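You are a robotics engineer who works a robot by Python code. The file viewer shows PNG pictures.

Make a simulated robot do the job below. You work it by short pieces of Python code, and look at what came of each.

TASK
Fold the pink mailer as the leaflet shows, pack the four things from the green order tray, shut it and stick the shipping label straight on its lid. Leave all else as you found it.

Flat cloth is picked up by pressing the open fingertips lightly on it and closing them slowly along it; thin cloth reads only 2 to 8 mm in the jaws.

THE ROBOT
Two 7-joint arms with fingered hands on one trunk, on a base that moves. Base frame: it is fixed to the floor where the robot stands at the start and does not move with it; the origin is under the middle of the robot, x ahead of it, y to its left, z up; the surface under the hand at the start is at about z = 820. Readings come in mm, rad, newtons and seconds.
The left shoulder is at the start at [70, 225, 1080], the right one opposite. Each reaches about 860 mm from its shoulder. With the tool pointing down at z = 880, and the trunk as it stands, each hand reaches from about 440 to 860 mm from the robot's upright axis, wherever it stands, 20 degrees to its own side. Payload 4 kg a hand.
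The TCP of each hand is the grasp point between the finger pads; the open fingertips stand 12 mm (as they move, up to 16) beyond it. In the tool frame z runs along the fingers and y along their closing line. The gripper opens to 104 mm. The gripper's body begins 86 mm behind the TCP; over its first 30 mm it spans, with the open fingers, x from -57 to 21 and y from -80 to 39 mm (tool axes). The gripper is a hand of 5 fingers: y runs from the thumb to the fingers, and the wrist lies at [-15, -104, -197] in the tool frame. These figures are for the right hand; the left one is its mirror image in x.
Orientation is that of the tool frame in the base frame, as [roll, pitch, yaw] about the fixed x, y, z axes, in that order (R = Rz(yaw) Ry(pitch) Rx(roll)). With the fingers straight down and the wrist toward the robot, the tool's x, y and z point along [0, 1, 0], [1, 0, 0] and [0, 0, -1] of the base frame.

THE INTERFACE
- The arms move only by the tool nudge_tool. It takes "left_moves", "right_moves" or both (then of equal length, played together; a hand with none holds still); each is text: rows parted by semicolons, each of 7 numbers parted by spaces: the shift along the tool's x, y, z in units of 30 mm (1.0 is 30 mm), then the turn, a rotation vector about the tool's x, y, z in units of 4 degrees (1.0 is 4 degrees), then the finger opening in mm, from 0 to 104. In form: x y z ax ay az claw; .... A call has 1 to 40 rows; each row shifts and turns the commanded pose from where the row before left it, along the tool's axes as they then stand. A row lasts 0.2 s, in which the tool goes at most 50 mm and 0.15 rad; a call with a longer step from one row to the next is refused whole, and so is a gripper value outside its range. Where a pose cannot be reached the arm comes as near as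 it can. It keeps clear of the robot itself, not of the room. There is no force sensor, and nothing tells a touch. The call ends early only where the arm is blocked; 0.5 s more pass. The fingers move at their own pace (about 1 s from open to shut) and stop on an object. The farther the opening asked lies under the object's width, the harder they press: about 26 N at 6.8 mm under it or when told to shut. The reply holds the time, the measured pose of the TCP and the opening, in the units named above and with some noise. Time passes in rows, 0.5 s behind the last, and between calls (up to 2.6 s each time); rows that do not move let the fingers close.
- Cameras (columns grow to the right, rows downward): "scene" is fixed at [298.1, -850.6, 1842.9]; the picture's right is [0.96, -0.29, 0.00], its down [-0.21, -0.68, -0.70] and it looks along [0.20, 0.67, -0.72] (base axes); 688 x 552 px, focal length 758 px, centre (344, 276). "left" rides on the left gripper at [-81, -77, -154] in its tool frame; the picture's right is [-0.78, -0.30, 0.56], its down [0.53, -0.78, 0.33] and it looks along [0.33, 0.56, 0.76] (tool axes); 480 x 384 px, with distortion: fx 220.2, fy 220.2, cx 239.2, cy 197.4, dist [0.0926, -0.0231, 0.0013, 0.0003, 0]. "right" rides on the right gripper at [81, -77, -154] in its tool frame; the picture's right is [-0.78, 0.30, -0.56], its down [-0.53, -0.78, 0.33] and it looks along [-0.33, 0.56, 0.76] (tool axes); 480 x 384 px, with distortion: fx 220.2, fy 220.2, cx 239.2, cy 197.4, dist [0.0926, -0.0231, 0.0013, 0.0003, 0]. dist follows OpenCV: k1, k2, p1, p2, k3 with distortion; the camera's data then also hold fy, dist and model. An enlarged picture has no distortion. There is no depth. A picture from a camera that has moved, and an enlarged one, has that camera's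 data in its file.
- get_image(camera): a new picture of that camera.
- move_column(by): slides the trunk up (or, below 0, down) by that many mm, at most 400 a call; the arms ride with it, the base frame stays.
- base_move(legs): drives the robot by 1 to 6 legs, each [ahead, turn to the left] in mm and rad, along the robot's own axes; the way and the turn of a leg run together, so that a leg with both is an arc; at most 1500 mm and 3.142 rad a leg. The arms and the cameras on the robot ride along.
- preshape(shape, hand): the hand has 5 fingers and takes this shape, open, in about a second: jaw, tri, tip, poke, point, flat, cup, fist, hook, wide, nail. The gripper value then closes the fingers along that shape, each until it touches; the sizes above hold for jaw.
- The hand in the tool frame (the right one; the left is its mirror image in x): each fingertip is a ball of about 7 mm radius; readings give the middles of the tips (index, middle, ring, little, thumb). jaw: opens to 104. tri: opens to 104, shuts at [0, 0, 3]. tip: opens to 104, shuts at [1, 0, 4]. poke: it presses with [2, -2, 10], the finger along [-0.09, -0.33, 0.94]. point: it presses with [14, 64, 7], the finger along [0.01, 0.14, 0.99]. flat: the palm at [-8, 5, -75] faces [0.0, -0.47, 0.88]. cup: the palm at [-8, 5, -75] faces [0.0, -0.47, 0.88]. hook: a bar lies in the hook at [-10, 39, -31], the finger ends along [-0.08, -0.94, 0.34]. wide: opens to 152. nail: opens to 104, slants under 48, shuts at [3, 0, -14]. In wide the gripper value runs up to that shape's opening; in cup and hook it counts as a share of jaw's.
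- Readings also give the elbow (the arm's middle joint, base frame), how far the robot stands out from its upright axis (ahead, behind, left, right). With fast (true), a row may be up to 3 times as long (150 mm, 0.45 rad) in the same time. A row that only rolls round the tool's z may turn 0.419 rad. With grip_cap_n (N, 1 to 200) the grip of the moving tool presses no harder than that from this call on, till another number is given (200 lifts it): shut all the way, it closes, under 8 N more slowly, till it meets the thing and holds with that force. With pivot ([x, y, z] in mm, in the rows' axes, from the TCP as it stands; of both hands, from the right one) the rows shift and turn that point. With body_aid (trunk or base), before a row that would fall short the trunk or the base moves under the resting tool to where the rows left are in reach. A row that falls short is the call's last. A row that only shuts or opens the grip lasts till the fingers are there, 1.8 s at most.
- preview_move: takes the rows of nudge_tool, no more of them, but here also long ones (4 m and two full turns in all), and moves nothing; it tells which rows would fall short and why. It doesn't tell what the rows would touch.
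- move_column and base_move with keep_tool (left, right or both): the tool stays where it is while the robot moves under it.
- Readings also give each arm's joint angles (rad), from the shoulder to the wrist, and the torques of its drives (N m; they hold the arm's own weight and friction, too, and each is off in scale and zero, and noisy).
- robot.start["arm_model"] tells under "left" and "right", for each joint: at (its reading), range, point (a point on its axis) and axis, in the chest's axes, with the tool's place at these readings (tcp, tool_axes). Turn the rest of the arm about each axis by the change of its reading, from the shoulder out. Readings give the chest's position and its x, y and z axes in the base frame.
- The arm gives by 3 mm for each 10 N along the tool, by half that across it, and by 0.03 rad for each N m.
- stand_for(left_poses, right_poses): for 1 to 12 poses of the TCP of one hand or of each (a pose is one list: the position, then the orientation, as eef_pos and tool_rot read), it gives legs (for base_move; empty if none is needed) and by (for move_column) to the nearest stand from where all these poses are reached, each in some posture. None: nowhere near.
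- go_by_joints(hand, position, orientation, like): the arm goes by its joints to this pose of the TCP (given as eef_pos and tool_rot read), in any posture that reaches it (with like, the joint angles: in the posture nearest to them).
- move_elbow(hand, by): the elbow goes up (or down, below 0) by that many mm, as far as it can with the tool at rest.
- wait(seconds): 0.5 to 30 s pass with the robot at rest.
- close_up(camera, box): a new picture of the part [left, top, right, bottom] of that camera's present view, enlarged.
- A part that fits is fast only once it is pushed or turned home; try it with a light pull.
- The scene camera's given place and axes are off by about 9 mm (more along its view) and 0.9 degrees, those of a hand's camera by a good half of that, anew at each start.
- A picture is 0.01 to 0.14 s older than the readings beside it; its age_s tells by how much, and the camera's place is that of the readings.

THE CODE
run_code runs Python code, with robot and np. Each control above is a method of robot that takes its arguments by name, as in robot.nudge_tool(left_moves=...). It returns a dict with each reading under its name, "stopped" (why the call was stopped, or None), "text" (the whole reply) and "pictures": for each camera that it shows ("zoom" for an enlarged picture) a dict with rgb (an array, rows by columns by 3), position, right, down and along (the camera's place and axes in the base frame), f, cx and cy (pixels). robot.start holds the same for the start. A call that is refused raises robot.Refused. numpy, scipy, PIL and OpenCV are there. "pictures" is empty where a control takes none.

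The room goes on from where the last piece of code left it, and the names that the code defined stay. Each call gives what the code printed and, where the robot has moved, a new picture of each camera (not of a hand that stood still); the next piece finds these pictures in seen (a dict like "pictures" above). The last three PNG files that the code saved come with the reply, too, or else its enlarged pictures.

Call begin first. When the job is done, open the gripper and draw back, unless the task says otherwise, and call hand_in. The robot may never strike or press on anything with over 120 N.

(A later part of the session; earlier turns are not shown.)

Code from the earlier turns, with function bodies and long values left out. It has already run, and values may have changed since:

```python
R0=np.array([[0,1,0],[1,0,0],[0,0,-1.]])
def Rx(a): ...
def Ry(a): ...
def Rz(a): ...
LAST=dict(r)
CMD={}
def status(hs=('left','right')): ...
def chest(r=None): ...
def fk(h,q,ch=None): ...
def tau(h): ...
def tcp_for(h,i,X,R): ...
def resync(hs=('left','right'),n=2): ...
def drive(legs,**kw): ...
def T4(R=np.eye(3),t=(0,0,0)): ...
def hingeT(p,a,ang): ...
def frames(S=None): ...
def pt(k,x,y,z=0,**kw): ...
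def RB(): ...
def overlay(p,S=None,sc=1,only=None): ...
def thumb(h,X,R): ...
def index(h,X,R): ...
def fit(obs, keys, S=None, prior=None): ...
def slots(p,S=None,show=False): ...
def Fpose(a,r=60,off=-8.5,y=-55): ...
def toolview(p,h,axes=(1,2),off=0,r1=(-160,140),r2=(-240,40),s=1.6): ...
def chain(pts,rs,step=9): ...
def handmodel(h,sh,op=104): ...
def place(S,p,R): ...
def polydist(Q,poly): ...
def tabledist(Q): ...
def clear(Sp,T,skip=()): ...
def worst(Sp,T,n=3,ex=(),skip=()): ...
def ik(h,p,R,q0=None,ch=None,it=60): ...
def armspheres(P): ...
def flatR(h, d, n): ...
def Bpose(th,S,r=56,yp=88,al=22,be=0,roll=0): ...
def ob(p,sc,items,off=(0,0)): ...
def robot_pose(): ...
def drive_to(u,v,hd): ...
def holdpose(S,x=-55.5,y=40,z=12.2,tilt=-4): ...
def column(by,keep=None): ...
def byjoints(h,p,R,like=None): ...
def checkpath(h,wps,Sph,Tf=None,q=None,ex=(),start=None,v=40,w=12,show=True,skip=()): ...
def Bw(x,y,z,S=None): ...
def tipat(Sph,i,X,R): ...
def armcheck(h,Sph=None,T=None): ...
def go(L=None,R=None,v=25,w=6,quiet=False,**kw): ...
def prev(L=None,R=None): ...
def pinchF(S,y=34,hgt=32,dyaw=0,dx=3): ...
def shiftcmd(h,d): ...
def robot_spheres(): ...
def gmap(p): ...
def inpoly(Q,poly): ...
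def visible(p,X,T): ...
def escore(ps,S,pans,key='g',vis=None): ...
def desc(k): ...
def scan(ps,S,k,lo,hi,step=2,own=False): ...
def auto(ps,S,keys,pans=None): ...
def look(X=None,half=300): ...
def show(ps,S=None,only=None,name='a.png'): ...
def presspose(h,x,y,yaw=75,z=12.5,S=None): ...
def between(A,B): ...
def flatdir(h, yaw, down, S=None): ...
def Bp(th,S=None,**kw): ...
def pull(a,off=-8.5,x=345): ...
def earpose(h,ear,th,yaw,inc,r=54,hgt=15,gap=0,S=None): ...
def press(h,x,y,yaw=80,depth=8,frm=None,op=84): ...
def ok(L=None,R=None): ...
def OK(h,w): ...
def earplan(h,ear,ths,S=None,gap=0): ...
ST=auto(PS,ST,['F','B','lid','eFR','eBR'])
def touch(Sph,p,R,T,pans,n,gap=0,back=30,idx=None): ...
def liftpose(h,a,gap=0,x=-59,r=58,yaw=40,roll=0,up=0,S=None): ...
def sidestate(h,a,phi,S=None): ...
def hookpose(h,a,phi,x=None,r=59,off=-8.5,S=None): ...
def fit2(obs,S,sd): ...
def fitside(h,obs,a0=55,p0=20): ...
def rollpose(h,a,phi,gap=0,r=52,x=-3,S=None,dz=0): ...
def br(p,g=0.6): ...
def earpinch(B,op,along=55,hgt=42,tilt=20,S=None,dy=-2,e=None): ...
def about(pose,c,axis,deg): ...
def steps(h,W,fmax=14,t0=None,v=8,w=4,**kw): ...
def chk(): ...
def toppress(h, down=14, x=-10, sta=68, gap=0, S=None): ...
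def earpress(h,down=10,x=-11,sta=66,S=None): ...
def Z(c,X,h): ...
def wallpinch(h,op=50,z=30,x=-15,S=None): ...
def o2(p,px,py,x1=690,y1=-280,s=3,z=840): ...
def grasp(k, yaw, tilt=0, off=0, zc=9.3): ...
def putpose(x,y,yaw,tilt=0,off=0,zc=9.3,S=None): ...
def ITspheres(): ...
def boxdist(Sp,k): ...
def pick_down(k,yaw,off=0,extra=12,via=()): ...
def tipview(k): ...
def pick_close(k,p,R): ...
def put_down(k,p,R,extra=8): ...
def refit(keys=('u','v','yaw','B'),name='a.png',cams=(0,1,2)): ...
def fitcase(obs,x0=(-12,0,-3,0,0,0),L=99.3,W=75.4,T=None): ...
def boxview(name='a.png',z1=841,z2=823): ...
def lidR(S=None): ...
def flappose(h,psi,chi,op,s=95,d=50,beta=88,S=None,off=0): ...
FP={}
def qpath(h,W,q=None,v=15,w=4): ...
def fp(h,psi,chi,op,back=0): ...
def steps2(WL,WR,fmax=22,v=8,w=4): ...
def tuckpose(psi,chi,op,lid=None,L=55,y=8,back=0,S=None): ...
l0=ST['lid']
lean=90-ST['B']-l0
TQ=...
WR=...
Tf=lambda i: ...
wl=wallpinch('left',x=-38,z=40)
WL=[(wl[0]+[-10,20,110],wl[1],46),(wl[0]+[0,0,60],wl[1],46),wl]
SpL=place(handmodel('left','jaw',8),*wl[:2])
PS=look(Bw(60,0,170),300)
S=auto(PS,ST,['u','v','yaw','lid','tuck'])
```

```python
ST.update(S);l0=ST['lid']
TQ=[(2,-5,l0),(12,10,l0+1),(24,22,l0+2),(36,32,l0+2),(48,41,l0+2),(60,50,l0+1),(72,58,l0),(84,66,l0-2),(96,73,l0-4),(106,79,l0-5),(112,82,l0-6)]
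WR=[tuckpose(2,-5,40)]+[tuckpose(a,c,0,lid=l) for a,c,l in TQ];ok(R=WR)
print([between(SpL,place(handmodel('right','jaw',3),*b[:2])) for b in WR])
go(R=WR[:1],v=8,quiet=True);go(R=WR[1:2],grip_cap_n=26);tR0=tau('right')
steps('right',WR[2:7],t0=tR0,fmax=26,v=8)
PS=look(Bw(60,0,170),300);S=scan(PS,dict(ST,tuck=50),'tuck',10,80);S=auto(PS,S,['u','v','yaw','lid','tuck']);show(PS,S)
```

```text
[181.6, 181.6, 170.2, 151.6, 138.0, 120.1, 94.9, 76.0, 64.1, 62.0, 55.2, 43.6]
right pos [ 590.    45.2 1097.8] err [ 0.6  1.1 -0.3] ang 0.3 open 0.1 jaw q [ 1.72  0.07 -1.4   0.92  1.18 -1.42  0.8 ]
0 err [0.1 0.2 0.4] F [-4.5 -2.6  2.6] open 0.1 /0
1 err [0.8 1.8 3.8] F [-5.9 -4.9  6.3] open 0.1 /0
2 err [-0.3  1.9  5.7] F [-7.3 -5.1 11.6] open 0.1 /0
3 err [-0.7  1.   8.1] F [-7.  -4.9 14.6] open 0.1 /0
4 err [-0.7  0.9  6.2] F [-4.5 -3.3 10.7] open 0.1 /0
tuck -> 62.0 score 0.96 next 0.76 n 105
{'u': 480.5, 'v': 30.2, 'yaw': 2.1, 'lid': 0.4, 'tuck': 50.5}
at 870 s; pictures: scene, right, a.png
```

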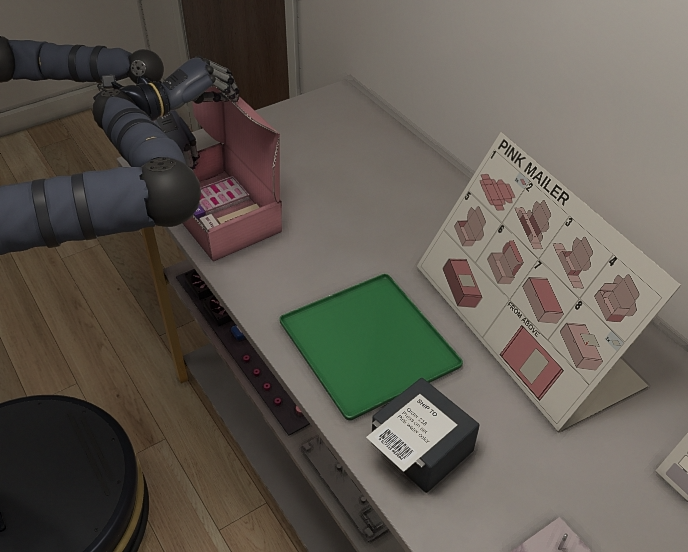

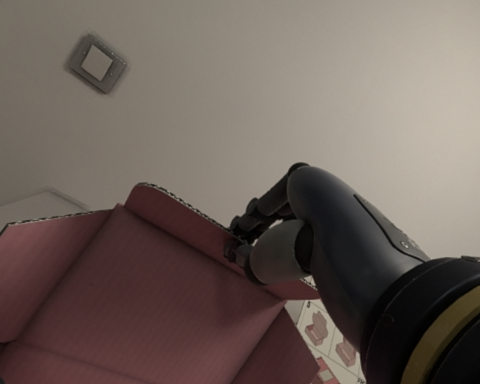

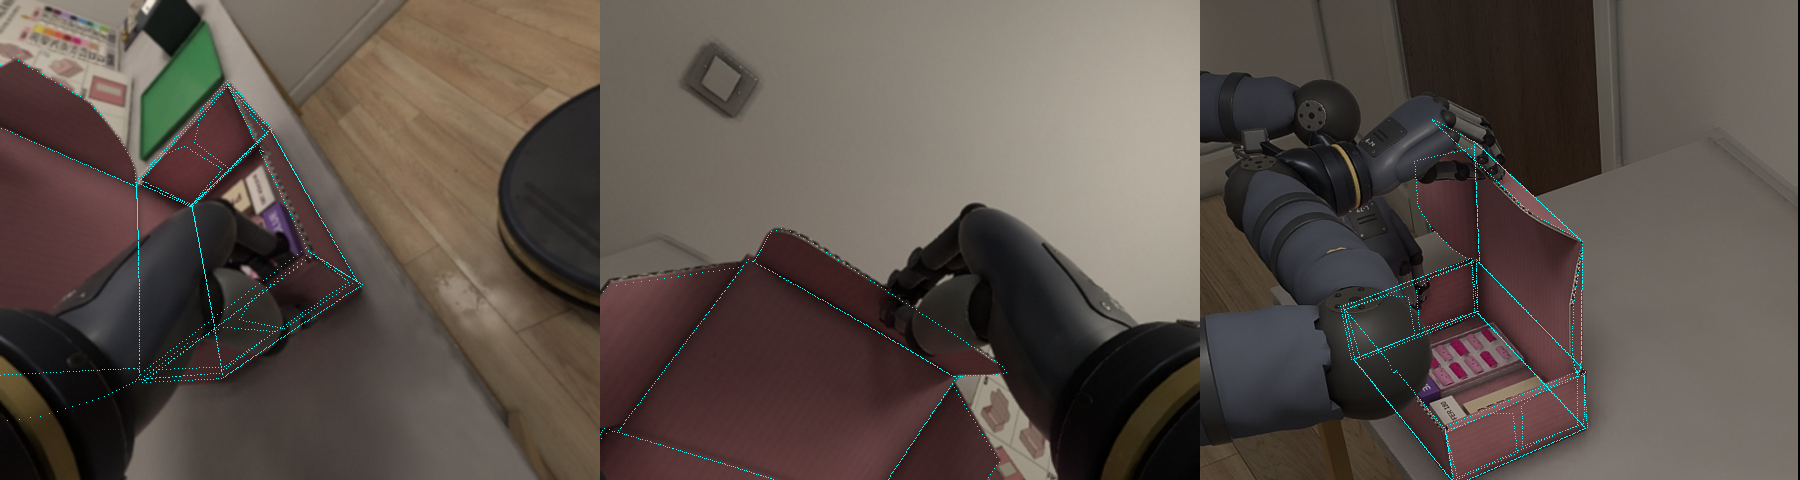

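```python
steps('right',WR[7:10],t0=tR0,fmax=26,v=8)
print(worst(armspheres(fk('right',np.array(LAST['right_joint angles']),chest())[2]),frames(),2),between(armspheres(fk('right',np.array(LAST['right_joint angles']),chest())[2]),SpL),LAST['right_joint angles'])
steps('right',WR[10:],t0=tR0,fmax=26,v=8)
PS=look(Bw(60,0,170),300);S=dict(S,lid=l0-4,tuck=102);S=auto(PS,S,['u','v','yaw','lid','tuck']);show(PS,S)
```

```text
0 err [-1.2  0.9  5.8] F [-1.6 -2.6  9.6] open 0.1 /0
1 err [-1.2  1.3  3.8] F [ 0.6 -1.5  8.7] open 0.1 /0
2 err [-0.6  1.5  3.7] F [ 2.8 -2.2  7.7] open 0.1 /0
[(113.4, 'F', 20), (131.5, 'IR', 20)] 138.4 [1.429, 0.305, -1.943, 1.763, -0.59, -1.616, 1.951]
0 err [0.6 1.2 5.6] F [ 3.6 -1.6  8.7] open 0.1 /0
1 err [-0.8  2.1  4.4] F [ 4.3 -0.9  9.7] open 0.1 /0
{'u': 480.6, 'v': 30.9, 'yaw': 2.5, 'lid': -8.1, 'tuck': 107.7}
at 874 s; pictures: scene, right, a.png
```

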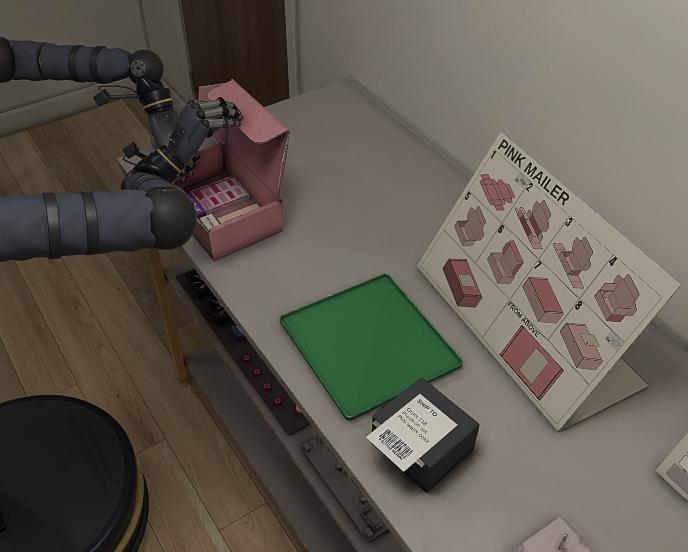

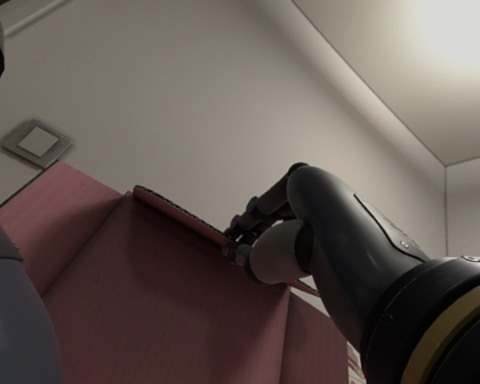

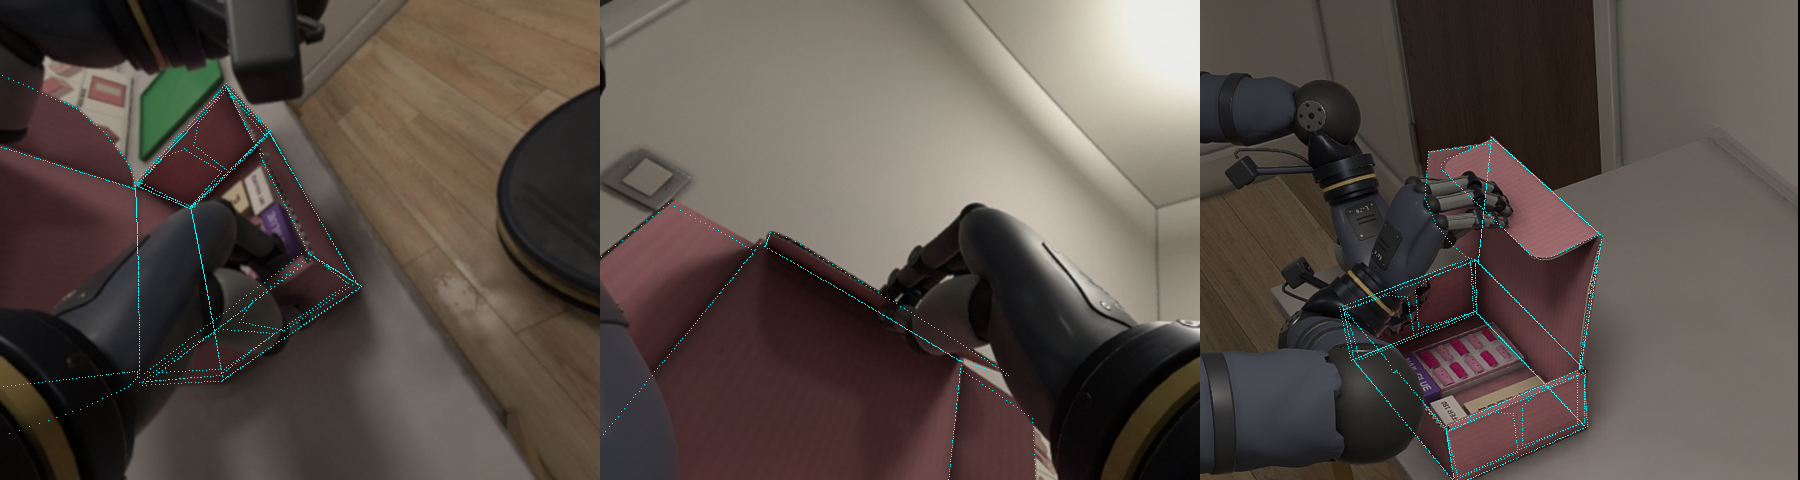

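```python
w=[WR[10],WR[9],WR[8],tuckpose(78,62,0,lid=l0-1)];ok(R=w);go(R=w,v=10,w=4,quiet=True)
go(R=[tuckpose(78,62,44,lid=l0-1)],quiet=True);robot.nudge_tool(right_moves='0 0 0 0 0 0 44')
w=[tuckpose(78,60,44,lid=l0-1,back=45),(np.array([460,-110,1090.]),Rx(15)@Ry(-30)@R0,44),(np.array([440,-220,1040.]),Rx(35)@R0,44)]
checkpath('right',w,handmodel('right','jaw',44),frames(dict(ST,tuck=76)));ok(R=w);go(R=w,v=18,w=5,quiet=True)
p,R=CMD['left'];go(L=[(p+[0,0,3],R,0)],quiet=True);go(L=[(p+[0,0,3],R,46)],quiet=True);robot.nudge_tool(left_moves='0 0 0 0 0 0 46')
w=[(p+[0,0,70],R),(p+[-20,50,130],R),(np.array([440,280,1040.]),Rx(-35)@R0,44)];checkpath('left',w,handmodel('left','jaw',46),frames(dict(ST,tuck=76)));ok(L=w);go(L=w,v=20,w=6)
PS=look(Bw(60,0,140),280);S=dict(ST,tuck=76);S=scan(PS,S,'tuck',50,100);S=auto(PS,S,['u','v','yaw','lid','dL','dR','tuck','B']);show(PS,S);ST.update(S)
```

```text
0 q [ 1.32  0.4  -1.59  2.03 -0.38 -1.59  1.57] err 0.0 marg 0.42 (17.4, 'tuck', 4) (179.3, 'F', 20)
1 q [ 1.24  0.91 -1.12  2.28  0.45 -1.36  1.46] err 0.0 marg 0.23 (36.1, 'tuck', 1) (220.0, 'SR', 18)
2 q [ 1.17  1.3  -1.05  1.93  1.56 -0.87  0.81] err 0.0 marg 0.27 (74.7, 'tuck', 0) (288.3, 'tuck', 20)
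0 q [ 1.19  0.67 -1.19  1.53  1.75 -1.26 -0.87] err 0.0 marg 0.75 (15.9, 'IL', 29) (103.2, 'dL', 20)
1 q [ 1.26  0.82 -1.13  1.63  1.86 -1.36 -0.86] err 0.0 marg 0.64 (42.2, 'dL', 19) (146.2, 'dL', 20)
2 q [ 1.2   1.27 -1.11  1.93  1.54 -0.85  0.82] err 0.0 marg 0.58 (42.7, 'dL', 49) (211.4, 'dL', 20)
left pos [ 438.4  281.2 1038.6] err [-1.6  1.2 -1.4] ang 0.5 open 44.9 jaw q [ 1.14  1.26 -1.02  1.93  1.53 -0.9   0.83]
tuck -> 66.0 score 0.69 next 0.44 n 236
{'u': 487.1, 'v': 36.2, 'yaw': 7.4, 'lid': -3.1, 'dL': 50.7, 'dR': 40.8, 'tuck': 72.1, 'B': 84.8}
at 891 s; pictures: scene, right, left, a.png
```

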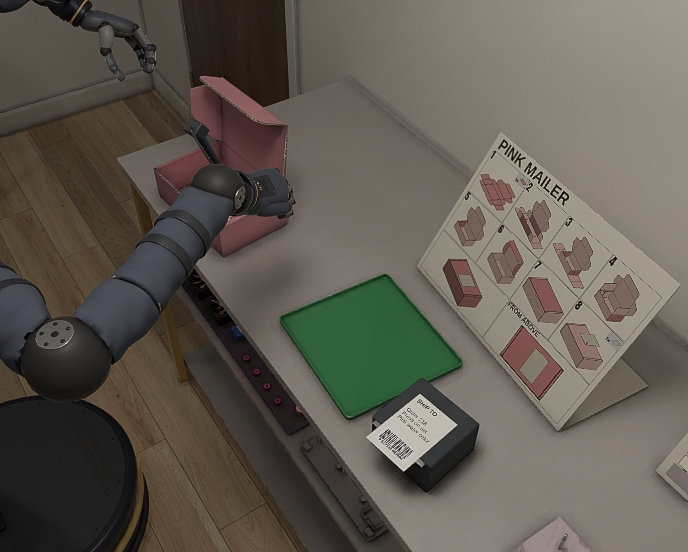

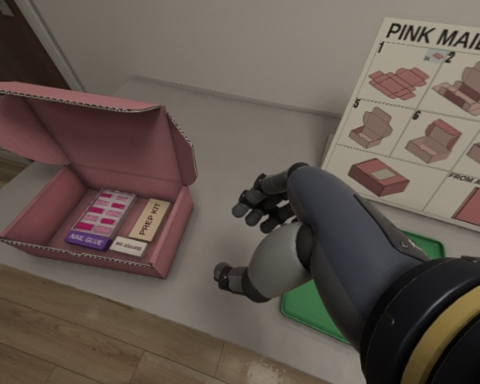

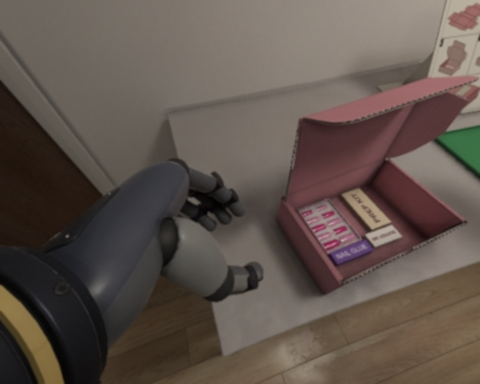

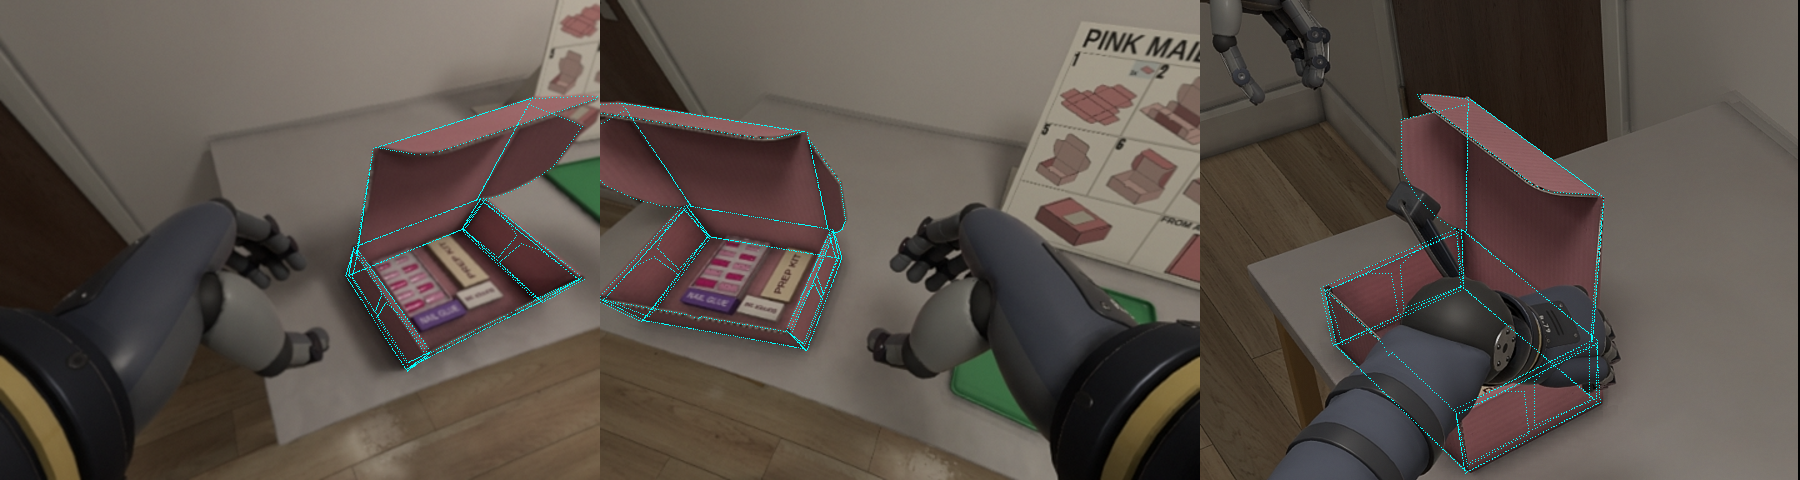

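```python
def cpose(h,yt,n,lid,s=112,op=36,chi=21,beta=80,S=None):
    # thumb tip centre at lateral yt, n in front of the lid, s along it
    S=dict(S or ST,lid=lid);sd=-1 if h=='right' else 1
    R=lidR(S)@Rz(-sd*chi)@Rx(-sd*beta)@R0
    X=(frames(S)['lid']@[148+s,sd*yt,n,1])[:3]
    return (X-R@handmodel(h,'jaw',op)[4,:3],R,op)
l0=ST['lid'];lean=90-ST['B']
def ytn(psi,n): 
    d=(n+8.3*np.cos(np.radians(psi)))/np.sin(np.radians(psi));return 108+d*np.cos(np.radians(psi))+8.3*np.sin(np.radians(psi))
CQ=[(41,26),(52,29),(64,32),(78,35),(92,38)];LQ=[5,13,20,27,35,45,55,64]
for beta in(80,65):
  for h in('left','right'):
    sd=-1 if h=='right' else 1
    W=[cpose(h,225,24,l0,beta=beta),cpose(h,175,26,l0,beta=beta)]+[cpose(h,ytn(a,n),n,l0,beta=beta) for a,n in CQ]+[cpose(h,ytn(92,38),38,l,beta=beta) for l in LQ]
    Tf=lambda i: frames() if i<2 else frames(dict(ST,dL=max(CQ[min(i-2,4)][0],51),dR=CQ[min(i-2,4)][0],lid=l0 if i<7 else LQ[i-7]))
    print(h,beta);checkpath(h,W,handmodel(h,'jaw',36),Tf,v=1000,w=100) if False else None
    for i,(x,qq) in enumerate(zip(W,qpath(h,W))):
        if i in(0,1,2,6,8,10,12,14): print(i,qq[0],qq[1:],worst(place(handmodel(h,'jaw',36),*x[:2]),Tf(i),n=3))
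```

```text
left 80
0 [ 1.06  0.72 -0.98  0.83  2.55 -1.16  0.02] (np.float64(0.0), np.float64(0.31), np.float64(0.13)) [(72.3, 'dL', 4), (90.8, 'lid', 0), (99.1, 'tuck', 0)]
1 [ 1.06  0.69 -1.01  0.94  2.54 -1.03  0.07] (np.float64(0.0), np.float64(0.33), np.float64(0.03)) [(27.0, 'dL', 4), (42.5, 'lid', 0), (54.0, 'tuck', 0)]
2 [ 1.06  0.67 -1.04  0.97  2.53 -0.98  0.08] (np.float64(0.0), np.float64(0.33), np.float64(0.03)) [(8.4, 'dL', 4), (21.7, 'lid', 0), (36.6, 'tuck', 0)]
6 [ 1.06  0.66 -1.08  1.08  2.53 -0.86  0.12] (np.float64(0.0), np.float64(0.33), np.float64(0.03)) [(-0.1, 'lid', 0), (0.0, 'dL', 4), (20.6, 'tuck', 29)]
8 [ 0.93  0.74 -0.98  1.28  2.54 -0.74 -0.16] (np.float64(0.0), np.float64(0.32), np.float64(0.07)) [(-0.1, 'lid', 0), (0.0, 'dL', 4), (20.6, 'tuck', 29)]
10 [ 0.79  0.76 -0.87  1.39  2.56 -0.69 -0.44] (np.float64(0.0), np.float64(0.3), np.float64(0.07)) [(-0.1, 'lid', 0), (0.0, 'dL', 4), (20.6, 'tuck', 29)]
12 [ 0.61  0.73 -0.71  1.47  2.58 -0.71 -0.83] (np.float64(0.0), np.float64(0.29), np.float64(0.07)) [(-0.1, 'lid', 0), (0.0, 'dL', 4), (20.6, 'tuck', 29)]
14 [ 0.46  0.66 -0.58  1.46  2.59 -0.82 -1.26] (np.float64(0.0), np.float64(0.27), np.float64(0.07)) [(-0.1, 'lid', 0), (-0.0, 'dL', 4), (17.0, 'IL', 4)]
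right 80
0 [ 1.25  0.49 -1.07  0.43  2.54 -1.49 -0.07] (np.float64(60.9), np.float64(0.32), np.float64(0.27)) [(62.6, 'dR', 4), (90.8, 'lid', 0), (99.1, 'tuck', 0)]
1 [ 1.24  0.42 -1.06  0.43  2.52 -1.43 -0.07] (np.float64(40.2), np.float64(0.34), np.float64(0.02)) [(16.1, 'dR', 4), (42.5, 'lid', 0), (54.0, 'tuck', 0)]
2 [ 1.24  0.38 -1.07  0.43  2.52 -1.4  -0.06] (np.float64(32.1), np.float64(0.34), np.float64(0.02)) [(0.0, 'dR', 4), (21.7, 'lid', 0), (36.6, 'tuck', 0)]
6 [ 1.3   0.21 -1.09  0.14  2.53 -1.48 -0.15] (np.float64(2.5), np.float64(0.1), np.float64(0.1)) [(-0.1, 'lid', 0), (-0.0, 'dR', 4), (20.6, 'tuck', 29)]
8 [ 1.11  0.47 -1.01  0.73  2.55 -1.22 -0.29] (np.float64(0.0), np.float64(0.32), np.float64(0.1)) [(-0.1, 'lid', 0), (0.0, 'dR', 4), (20.6, 'tuck', 29)]
10 [ 0.99  0.55 -0.91  0.92  2.56 -1.15 -0.52] (np.float64(0.0), np.float64(0.3), np.float64(0.06)) [(-0.1, 'lid', 0), (-0.0, 'dR', 4), (20.6, 'tuck', 29)]
12 [ 0.84  0.57 -0.79  1.04  2.58 -1.15 -0.86] (np.float64(0.0), np.float64(0.28), np.float64(0.07)) [(-0.1, 'lid', 0), (0.0, 'dR', 4), (20.6, 'tuck', 29)]
14 [ 0.73  0.54 -0.69  1.03  2.6  -1.24 -1.26] (np.float64(0.0), np.float64(0.27), np.float64(0.06)) [(-0.1, 'lid', 0), (0.0, 'dR', 4), (16.8, 'IR', 4)]
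left 65
0 [ 1.14  0.75 -1.01  0.92  2.3  -1.14  0.08] (np.float64(0.0), np.float64(0.56), np.float64(0.16)) [(72.3, 'dL', 4), (89.4, 'lid', 0), (98.0, 'tuck', 0)]
1 [ 1.17  0.72 -1.1   1.01  2.32 -1.01  0.14] (np.float64(0.0), np.float64(0.54), np.float64(0.03)) [(27.0, 'dL', 4), (41.1, 'lid', 0), (53.3, 'tuck', 0)]
2 [ 1.18  0.7  -1.13  1.03  2.32 -0.96  0.16] (np.float64(0.0), np.float64(0.54), np.float64(0.03)) [(8.4, 'dL', 4), (20.4, 'lid', 0), (36.2, 'tuck', 0)]
6 [ 1.19  0.69 -1.19  1.14  2.3  -0.86  0.23] (np.float64(0.0), np.float64(0.56), np.float64(0.02)) [(-0.6, 'lid', 0), (0.0, 'dL', 4), (17.0, 'tuck', 28)]
8 [ 1.08  0.82 -1.14  1.41  2.28 -0.63  0.04] (np.float64(0.0), np.float64(0.58), np.float64(0.06)) [(-0.6, 'lid', 0), (0.0, 'dL', 4), (17.0, 'tuck', 28)]
10 [ 0.95  0.89 -1.08  1.58  2.32 -0.46 -0.24] (np.float64(0.0), np.float64(0.54), np.float64(0.08)) [(-0.6, 'lid', 0), (0.0, 'dL', 4), (17.0, 'tuck', 28)]
12 [ 0.69  0.89 -0.9   1.7   2.47 -0.37 -0.77] (np.float64(0.0), np.float64(0.4), np.float64(0.11)) [(-0.6, 'lid', 0), (0.0, 'dL', 4), (17.0, 'tuck', 28)]
14 [ 0.39  0.77 -0.63  1.7   2.56 -0.46 -1.35] (np.float64(0.0), np.float64(0.3), np.float64(0.09)) [(-0.6, 'lid', 0), (-0.0, 'dL', 4), (17.0, 'IL', 4)]
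right 65
0 [ 1.33  0.48 -1.11  0.43  2.36 -1.47 -0.15] (np.float64(50.4), np.float64(0.4), np.float64(0.38)) [(62.6, 'dR', 4), (89.4, 'lid', 0), (98.0, 'tuck', 0)]
1 [ 1.33  0.41 -1.12  0.43  2.36 -1.41 -0.13] (np.float64(30.0), np.float64(0.4), np.float64(0.02)) [(16.1, 'dR', 4), (41.1, 'lid', 0), (53.3, 'tuck', 0)]
2 [ 1.33  0.37 -1.14  0.43  2.36 -1.38 -0.12] (np.float64(22.1), np.float64(0.4), np.float64(0.02)) [(0.0, 'dR', 4), (20.4, 'lid', 0), (36.2, 'tuck', 0)]
6 [ 1.34  0.32 -1.17  0.42  2.38 -1.34 -0.11] (np.float64(0.0), np.float64(0.39), np.float64(0.15)) [(-0.6, 'lid', 0), (-0.0, 'dR', 4), (17.0, 'tuck', 28)]
8 [ 1.19  0.58 -1.14  0.95  2.42 -1.04 -0.24] (np.float64(0.0), np.float64(0.44), np.float64(0.11)) [(-0.6, 'lid', 0), (0.0, 'dR', 4), (17.0, 'tuck', 28)]
10 [ 1.07  0.7  -1.09  1.18  2.49 -0.88 -0.49] (np.float64(0.0), np.float64(0.37), np.float64(0.07)) [(-0.6, 'lid', 0), (-0.0, 'dR', 4), (17.0, 'tuck', 28)]
12 [ 0.86  0.75 -0.93  1.33  2.56 -0.8  -0.89] (np.float64(0.0), np.float64(0.3), np.float64(0.07)) [(-0.6, 'lid', 0), (-0.0, 'dR', 4), (17.0, 'tuck', 28)]
14 [ 0.62  0.69 -0.71  1.35  2.59 -0.87 -1.34] (np.float64(0.0), np.float64(0.27), np.float64(0.07)) [(-0.6, 'lid', 0), (-0.0, 'dR', 4), (16.8, 'IR', 4)]
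at 891 s; pictures: none, as the robot has not moved
```

```python
go(L=[(np.array([410,300,1030.]),Rx(-45)@R0,36)],R=[(np.array([420,-240,1030.]),Rx(45)@R0,36)],v=20,quiet=True)
drive([[60,0]]);status()
PS=look(Bw(60,0,140),280);S=auto(PS,ST,['u','v','yaw','lid','dL','dR','tuck']);show(PS,S);ST.update(S);l0=ST['lid']
CW={}
for h in('left','right'):
    CW[h]=[cpose(h,225,24,l0,beta=72),cpose(h,175,26,l0,beta=72)]+[cpose(h,ytn(a,n),n,l0,beta=72) for a,n in CQ]+[cpose(h,ytn(92,38),38,l,beta=72) for l in LQ]
    for i,(x,qq) in enumerate(zip(CW[h],qpath(h,CW[h]))):
        if i in(0,1,2,6,8,10,12,14): print(i,qq[0],np.array(qq[1:]))
    checkpath(h,CW[h][:2],handmodel(h,'jaw',36))
print(prev(CW['left'],CW['right']))
```

```text
[] None [-36.282  35.152] 0.47200138171537825
left pos [ 470.5  298.6 1030.2] err [-0.3  0.   0.2] ang 0.0 open 35.2 jaw q [ 1.    1.42 -1.    1.96  1.83 -0.68  0.63]
right pos [ 485.5 -237.9 1031. ] err [-0.3 -0.   0.1] ang 0.0 open 36.4 jaw q [ 1.5   1.44 -1.54  1.92  1.94 -0.61  0.55]
{'u': 487.6, 'v': 36.1, 'yaw': 7.1, 'lid': -2.9, 'dL': 53.2, 'dR': 39.5, 'tuck': 72.1}
0 [ 1.01  0.97 -1.05  1.25  2.53 -0.99  0.08] [0.   0.34 0.1 ]
1 [ 1.05  0.92 -1.13  1.33  2.51 -0.86  0.13] [0.   0.35 0.03]
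2 [ 1.08  0.89 -1.16  1.35  2.49 -0.8   0.16] [0.   0.37 0.03]
6 [ 1.1   0.88 -1.21  1.44  2.46 -0.7   0.22] [0.   0.4  0.03]
8 [ 0.96  0.96 -1.13  1.63  2.48 -0.54 -0.06] [0.   0.39 0.08]
10 [ 0.79  0.99 -1.    1.75  2.54 -0.44 -0.4 ] [0.   0.32 0.09]
12 [ 0.47  0.94 -0.73  1.83  2.56 -0.44 -0.85] [0.   0.3  0.08]
14 [ 0.22  0.8  -0.51  1.81  2.58 -0.57 -1.32] [0.   0.29 0.08]
0 q [ 1.01  0.97 -1.05  1.25  2.53 -0.99  0.08] err 0.0 marg 0.34 (74.9, 'dL', 4) (243.4, 'table', 20)
1 q [ 1.06  0.93 -1.13  1.33  2.51 -0.86  0.13] err 0.0 marg 0.34 (29.8, 'dL', 4) (209.8, 'dL', 20)
0 [ 1.26  0.55 -1.17  0.52  2.53 -1.46 -0.14] [0.   0.33 0.25]
1 [ 1.21  0.6  -1.17  0.78  2.52 -1.28 -0.04] [0.   0.34 0.08]
2 [ 1.21  0.6  -1.18  0.85  2.52 -1.21 -0.01] [0.   0.35 0.04]
6 [ 1.19  0.63 -1.21  1.03  2.51 -1.08  0.05] [0.   0.35 0.04]
8 [ 1.06  0.75 -1.12  1.27  2.53 -0.92 -0.2 ] [0.   0.33 0.07]
10 [ 0.91  0.81 -1.    1.42  2.55 -0.84 -0.47] [0.   0.31 0.07]
12 [ 0.68  0.82 -0.81  1.52  2.58 -0.82 -0.85] [0.   0.28 0.07]
14 [ 0.47  0.75 -0.63  1.51  2.6  -0.92 -1.28] [0.   0.26 0.07]
0 q [ 1.26  0.55 -1.17  0.52  2.53 -1.46 -0.14] err 0.0 marg 0.34 (60.7, 'dR', 0) (196.1, 'table', 20)
1 q [ 1.21  0.6  -1.17  0.78  2.52 -1.28 -0.04] err 0.0 marg 0.34 (14.7, 'dR', 4) (186.5, 'dR', 20)
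every row is in reach
at 894 s; pictures: scene, right, left, a.png
```

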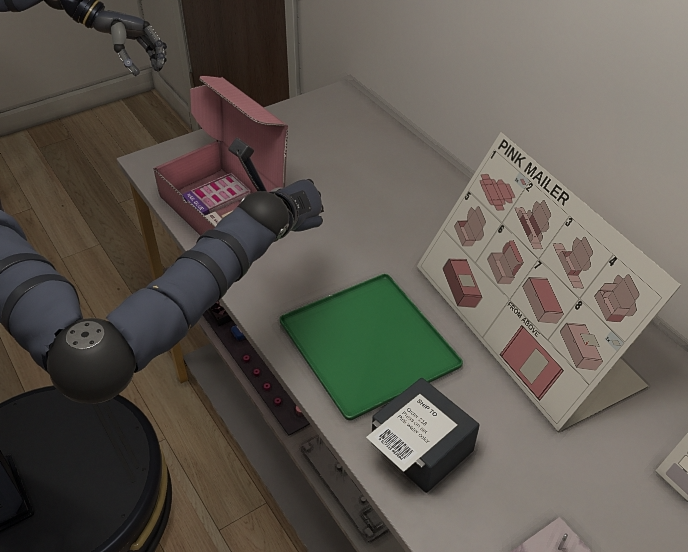

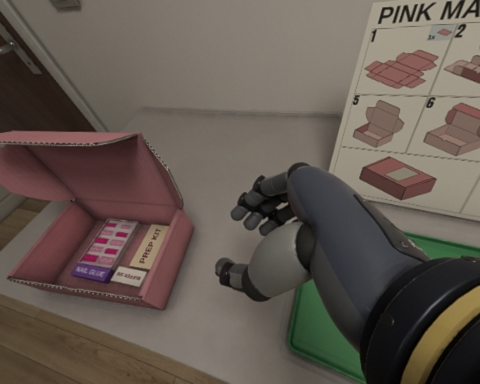

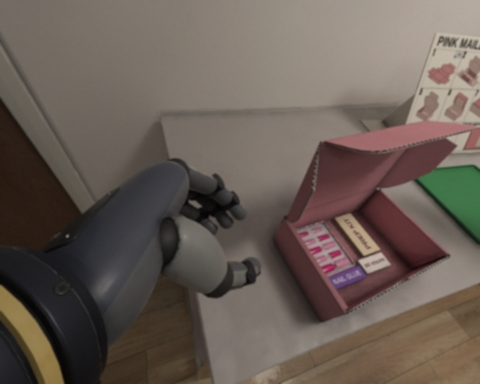

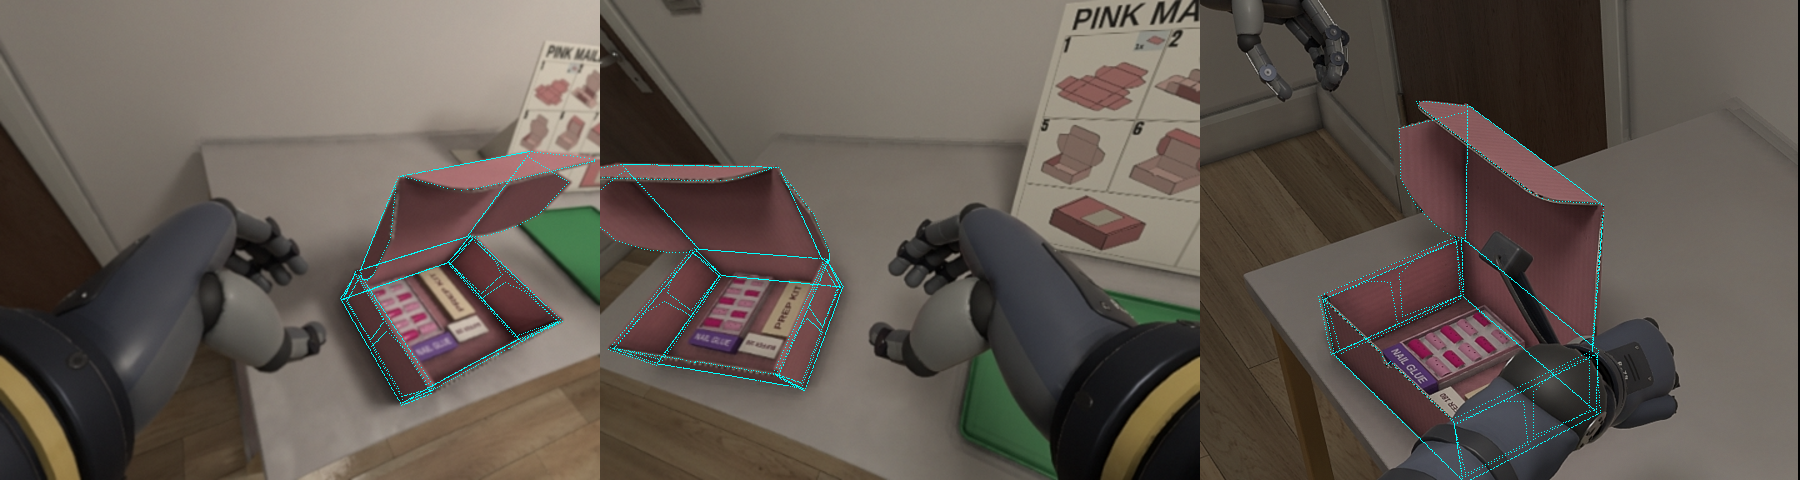

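```python
pre={h:cpose(h,195,24,l0,beta=72) for h in('left','right')}
for h in pre: checkpath(h,[pre[h],CW[h][1]],handmodel(h,'jaw',36))
go([pre['left'],CW['left'][1]],[pre['right'],CW['right'][1]],v=18,w=5,grip_cap_n=26)
tL0=tau('left');tR0=tau('right')
steps2(CW['left'][2:6],CW['right'][2:6],v=6)
def lidfit(S,keys=('u','v','yaw','lid','dL','dR'),name='a.png',X=None):
    PS=look(Bw(40,0,130),270);S=auto(PS,S,list(keys));show(PS,S,name=name);return S,PS
S,PS=lidfit(dict(ST,dL=78,dR=74))
```

```text
0 q [ 1.01  0.93 -1.05  1.29  2.48 -0.92  0.12] err 0.0 marg 0.38 (47.5, 'dL', 4) (227.7, 'dL', 20)
1 q [ 1.04  0.92 -1.1   1.33  2.49 -0.87  0.14] err 0.0 marg 0.38 (29.8, 'dL', 4) (209.6, 'dL', 20)
0 q [ 1.23  0.58 -1.17  0.68  2.52 -1.35 -0.08] err 0.0 marg 0.34 (32.9, 'dR', 4) (195.5, 'table', 20)
1 q [ 1.21  0.6  -1.17  0.78  2.52 -1.28 -0.04] err 0.0 marg 0.34 (14.7, 'dR', 4) (186.5, 'dR', 20)
left pos [ 563.9  214.5 1005.2] err [ 0.7 -0.4  0.1] ang 0.2 open 35.2 jaw q [ 0.92  0.87 -0.9   1.32  2.32 -0.93  0.22]
right pos [ 605.2 -116.2 1003.8] err [ 0.4  2.4 -1.3] ang 0.3 open 36.4 jaw q [ 1.2   0.59 -1.13  0.77  2.48 -1.29 -0.04]
0 L [ 1.1 -0.5 -0.1] [-2.3  1.2  0.1] 35.2 | R [-0.8  1.4  0.6] [-1.  -1.8  0.1] 36.4
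1 L [ 0.4 -0.5 -0.4] [-1.8  1.7 -0.2] 35.2 | R [-2.5  0.6  2.3] [ 0.2 -0.2 -0.1] 36.8
2 L [1.2 0.3 2.6] [-2.4  3.9  1. ] 35.2 | R [-1.8  0.2  0.7] [ 0.3 -0.4 -0.2] 37.1
3 L [ 1.5  0.9 -0.1] [-2.7  3.1 -0.1] 35.8 | R [-0.1 -0.1  0.3] [ 0.4 -1.1  0.1] 34.5
{'u': 462.9, 'v': 32.4, 'yaw': 2.6, 'lid': -21.0, 'dL': 108.8, 'dR': 63.0}
at 901 s; pictures: scene, right, left, a.png
```

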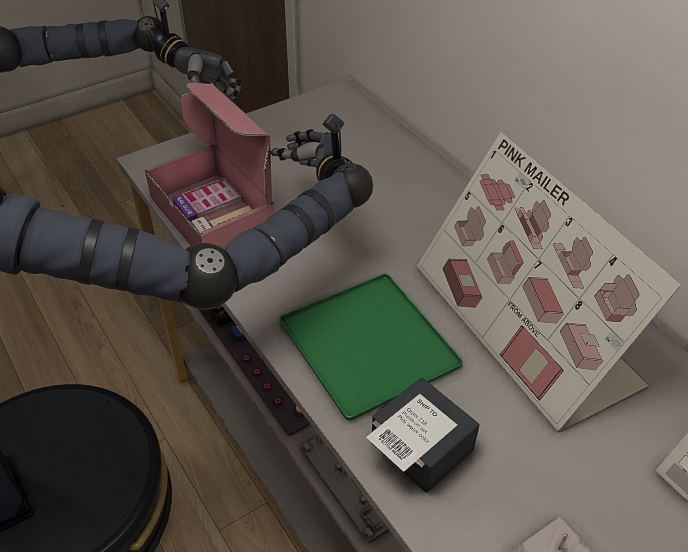

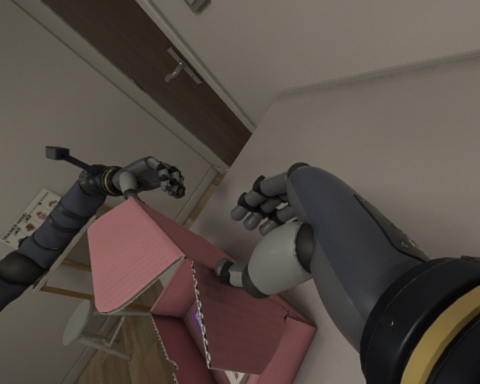

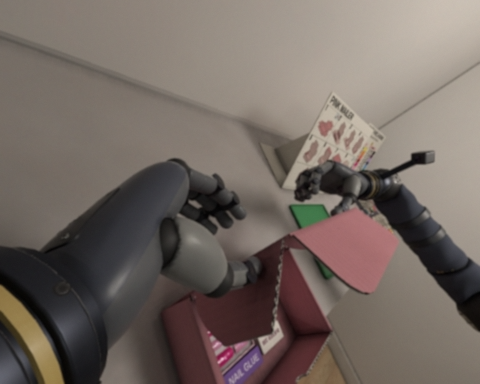

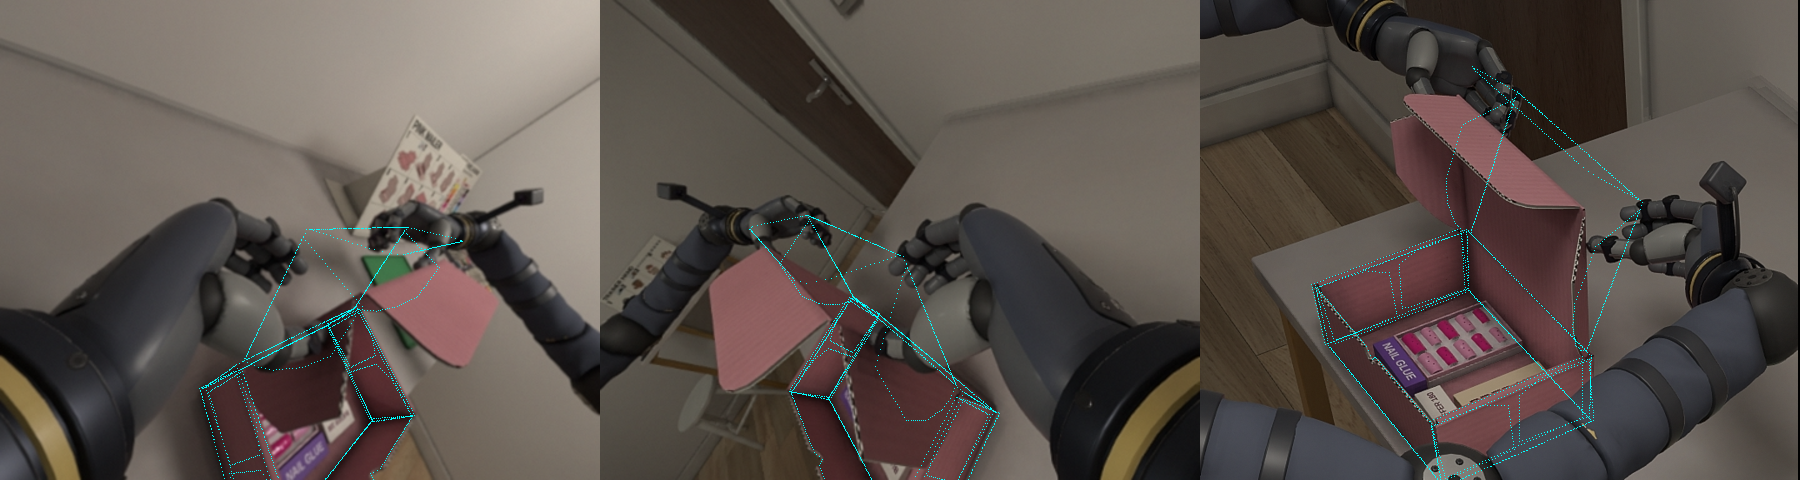

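```python
go([cpose('left',200,30,l0,beta=72)],[cpose('right',195,30,l0,beta=72)],v=10,quiet=True)
wl=[(np.array([530,310,1030.]),Rx(-55)@R0,40),(np.array([470,300,1030.]),Rx(-45)@R0,40)];wr=[(np.array([550,-220,1030.]),Rx(55)@R0,40),(np.array([480,-240,1030.]),Rx(45)@R0,40)]
ok(wl,wr);go(wl,wr,v=18,w=5,quiet=True)
drive([[-95,0]])
PS=look(Bw(40,0,130),280);S=dict(ST,u=463,v=32,yaw=2.6)
S=auto(PS,S,['u','v','yaw'],pans=['base','F','SR','SL']);S=scan(PS,S,'lid',-10,15,1);S=scan(PS,S,'dL',30,80);S=scan(PS,S,'dR',30,80);S=auto(PS,S,['u','v','yaw','lid','dL','dR','tuck']);show(PS,S);ST.update(S)
```

```text
[] None [-132.363   33.865] 0.41470560220229585
{'u': 461.7, 'v': 31.2, 'yaw': 3.1}
lid -> 1.0 score 1.65 next 0.81 n 916
dL -> 48.0 score 1.48 next 1.30 n 151
dR -> 40.0 score 1.59 next 1.11 n 166
{'u': 461.3, 'v': 32.8, 'yaw': 3.4, 'lid': 0.5, 'dL': 49.2, 'dR': 40.9, 'tuck': 71.9}
at 909 s; pictures: scene, right, left, a.png
```

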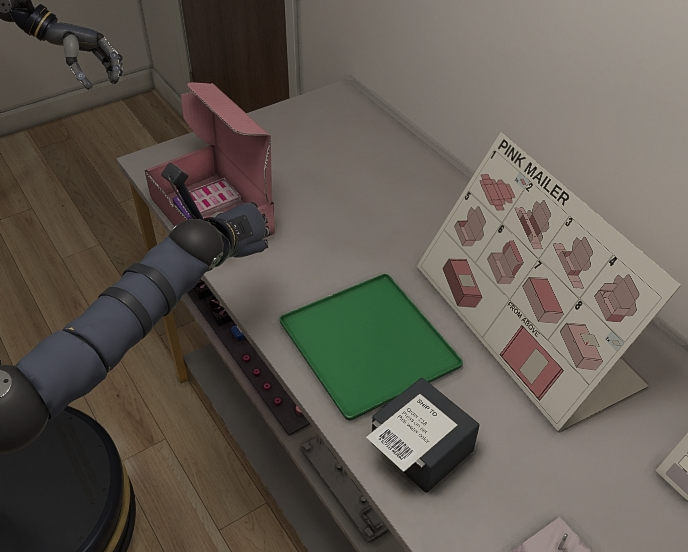

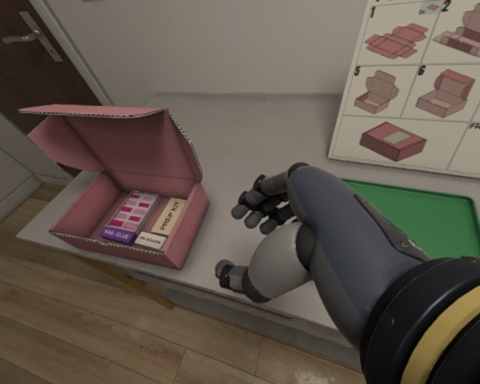

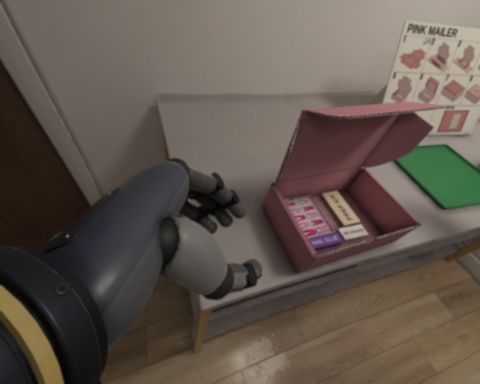

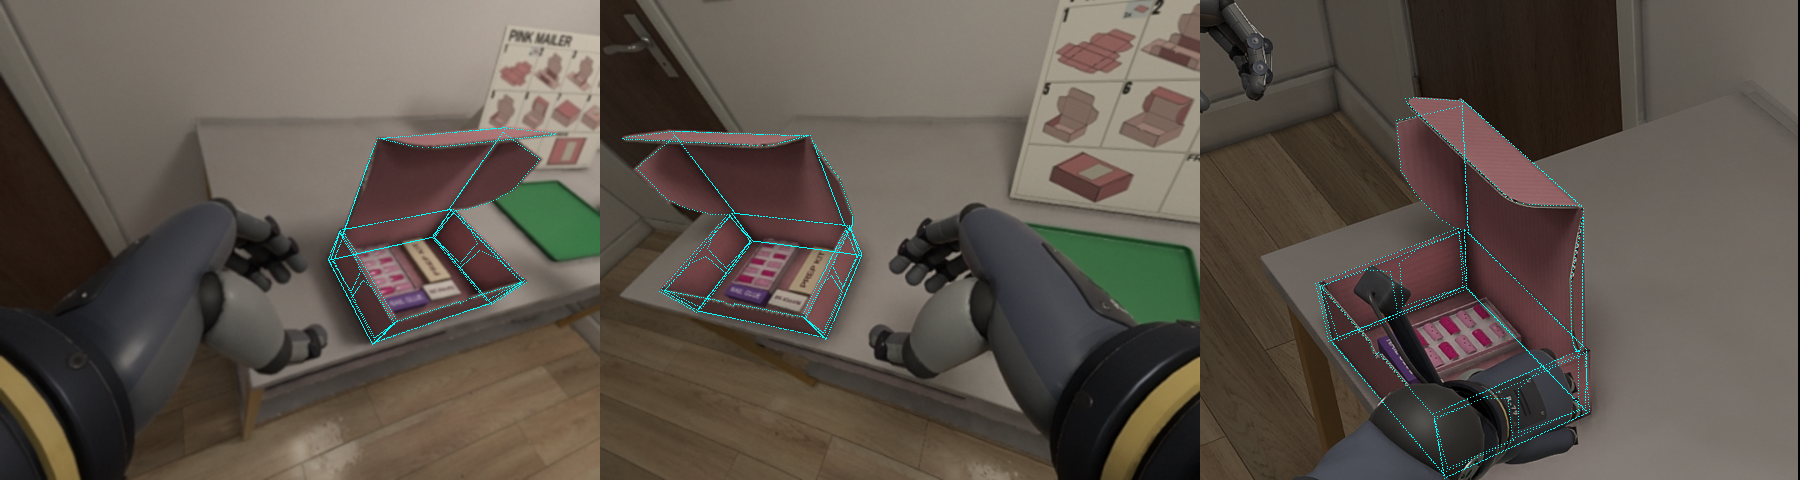

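```python
def fp(h,psi,chi,op,back=0,S=None,beta=58):
    p,R,o=flappose(h,psi,chi,op,s=90,d=46,beta=beta,S=S);return (p-R[:,2]*back,R,o)
S2=dict(ST,u=495,yaw=0,v=33)
SQ=[(60,54),(72,63),(84,70),(96,75),(106,78)]
for h in('left','right'):
    k='dL' if h=='left' else 'dR';a0=ST[k]
    FP[h]=[fp(h,a0,a0-4,36,70),fp(h,a0,a0-4,36),fp(h,a0,a0-4,0),fp(h,a0,a0-4,0,S=S2)]+[fp(h,a,c,0,S=S2) for a,c in SQ]
    Tf=lambda i: frames() if i<3 else frames(S2) if i==3 else frames(dict(S2,dL=SQ[i-4][0],dR=SQ[i-4][0]))
    for i,(x,qq) in enumerate(zip(FP[h],qpath(h,FP[h]))): print(i,qq[0],np.array(qq[1:]),worst(place(handmodel(h,'jaw',max(3,x[2])),*x[:2]),Tf(i),n=3))
print([between(place(handmodel('left','jaw',3),*a[:2]),place(handmodel('right','jaw',3),*b[:2])) for a,b in zip(FP['left'],FP['right'])])
print(prev(FP['left'],FP['right']))
```

```text
0 [ 1.08  0.96 -1.13  2.13  0.4  -1.25  2.39] [0.   0.38 0.2 ] [(40.0, 'dL', 4), (74.1, 'tuck', 4), (96.3, 'lid', 0)]
1 [ 1.08  0.78 -1.22  1.94  0.29 -1.21  2.42] [0.   0.57 0.04] [(13.8, 'dL', 58), (40.7, 'lid', 0), (51.3, 'tuck', 55)]
2 [ 1.08  0.78 -1.23  1.94  0.29 -1.2   2.43] [0.   0.57 0.01] [(-2.4, 'dL', 4), (34.8, 'lid', 0), (51.7, 'tuck', 56)]
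3 [ 1.13  0.74 -1.24  1.76  0.36 -1.05  2.33] [0.   0.67 0.06] [(-2.4, 'dL', 4), (34.8, 'lid', 0), (51.7, 'tuck', 56)]
4 [ 1.13  0.66 -1.25  1.79  0.26 -1.27  2.46] [0.   0.54 0.07] [(-2.4, 'dL', 4), (34.4, 'lid', 0), (45.7, 'tuck', 55)]
5 [ 1.15  0.56 -1.27  1.77  0.19 -1.49  2.56] [0.   0.44 0.07] [(-2.5, 'dL', 4), (33.8, 'lid', 0), (39.8, 'tuck', 55)]
6 [ 1.16  0.46 -1.29  1.73  0.16 -1.64  2.63] [0.   0.37 0.08] [(-2.7, 'dL', 4), (32.7, 'lid', 0), (36.9, 'tuck', 55)]
7 [ 1.17  0.39 -1.3   1.67  0.13 -1.74  2.68] [0.   0.27 0.05] [(-4.0, 'dL', 59), (31.4, 'lid', 0), (33.9, 'tuck', 54)]
8 [ 1.17  0.33 -1.3   1.62  0.11 -1.79  2.69] [0.   0.22 0.06] [(-6.2, 'dL', 59), (30.0, 'lid', 0), (32.1, 'tuck', 54)]
0 [ 1.11  1.03 -1.13  1.93  0.67 -0.84  2.05] [0.   0.58 0.18] [(40.0, 'dR', 4), (80.3, 'tuck', 4), (96.3, 'lid', 0)]
1 [ 1.09  0.85 -1.19  1.8   0.52 -0.84  2.12] [0.   0.71 0.04] [(13.8, 'dR', 58), (40.7, 'lid', 0), (56.6, 'tuck', 56)]
2 [ 1.09  0.85 -1.19  1.8   0.52 -0.84  2.13] [0.   0.71 0.01] [(-2.4, 'dR', 4), (34.8, 'lid', 0), (57.1, 'tuck', 56)]
3 [ 1.11  0.79 -1.2   1.72  0.49 -0.86  2.15] [0.   0.79 0.04] [(-2.4, 'dR', 4), (34.8, 'lid', 0), (57.1, 'tuck', 56)]
4 [ 1.11  0.67 -1.23  1.8   0.25 -1.29  2.45] [0.   0.55 0.09] [(-2.4, 'dR', 4), (34.4, 'lid', 0), (45.7, 'tuck', 55)]
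5 [ 1.13  0.57 -1.26  1.78  0.19 -1.5   2.56] [0.   0.44 0.07] [(-2.5, 'dR', 4), (33.8, 'lid', 0), (39.8, 'tuck', 55)]
6 [ 1.15  0.47 -1.28  1.74  0.15 -1.65  2.63] [0.   0.36 0.08] [(-2.7, 'dR', 4), (32.7, 'lid', 0), (36.9, 'tuck', 55)]
7 [ 1.16  0.39 -1.3   1.68  0.13 -1.75  2.68] [0.   0.26 0.05] [(-4.0, 'dR', 59), (31.4, 'lid', 0), (33.9, 'tuck', 54)]
8 [ 1.16  0.34 -1.29  1.63  0.11 -1.8   2.69] [0.   0.21 0.06] [(-6.2, 'dR', 59), (30.0, 'lid', 0), (32.1, 'tuck', 54)]
[349.6, 260.2, 260.2, 260.2, 208.8, 150.1, 81.5, 27.4, -8.9]
left hand would fall short: row 22 (row 22: the arm would meet the other arm; short by 6.0 mm and 0.035 rad; another posture of the arm reaches the last pose; with body_aid the robot looks for a place from which the rows are in reach)
at 909 s; pictures: scene
```

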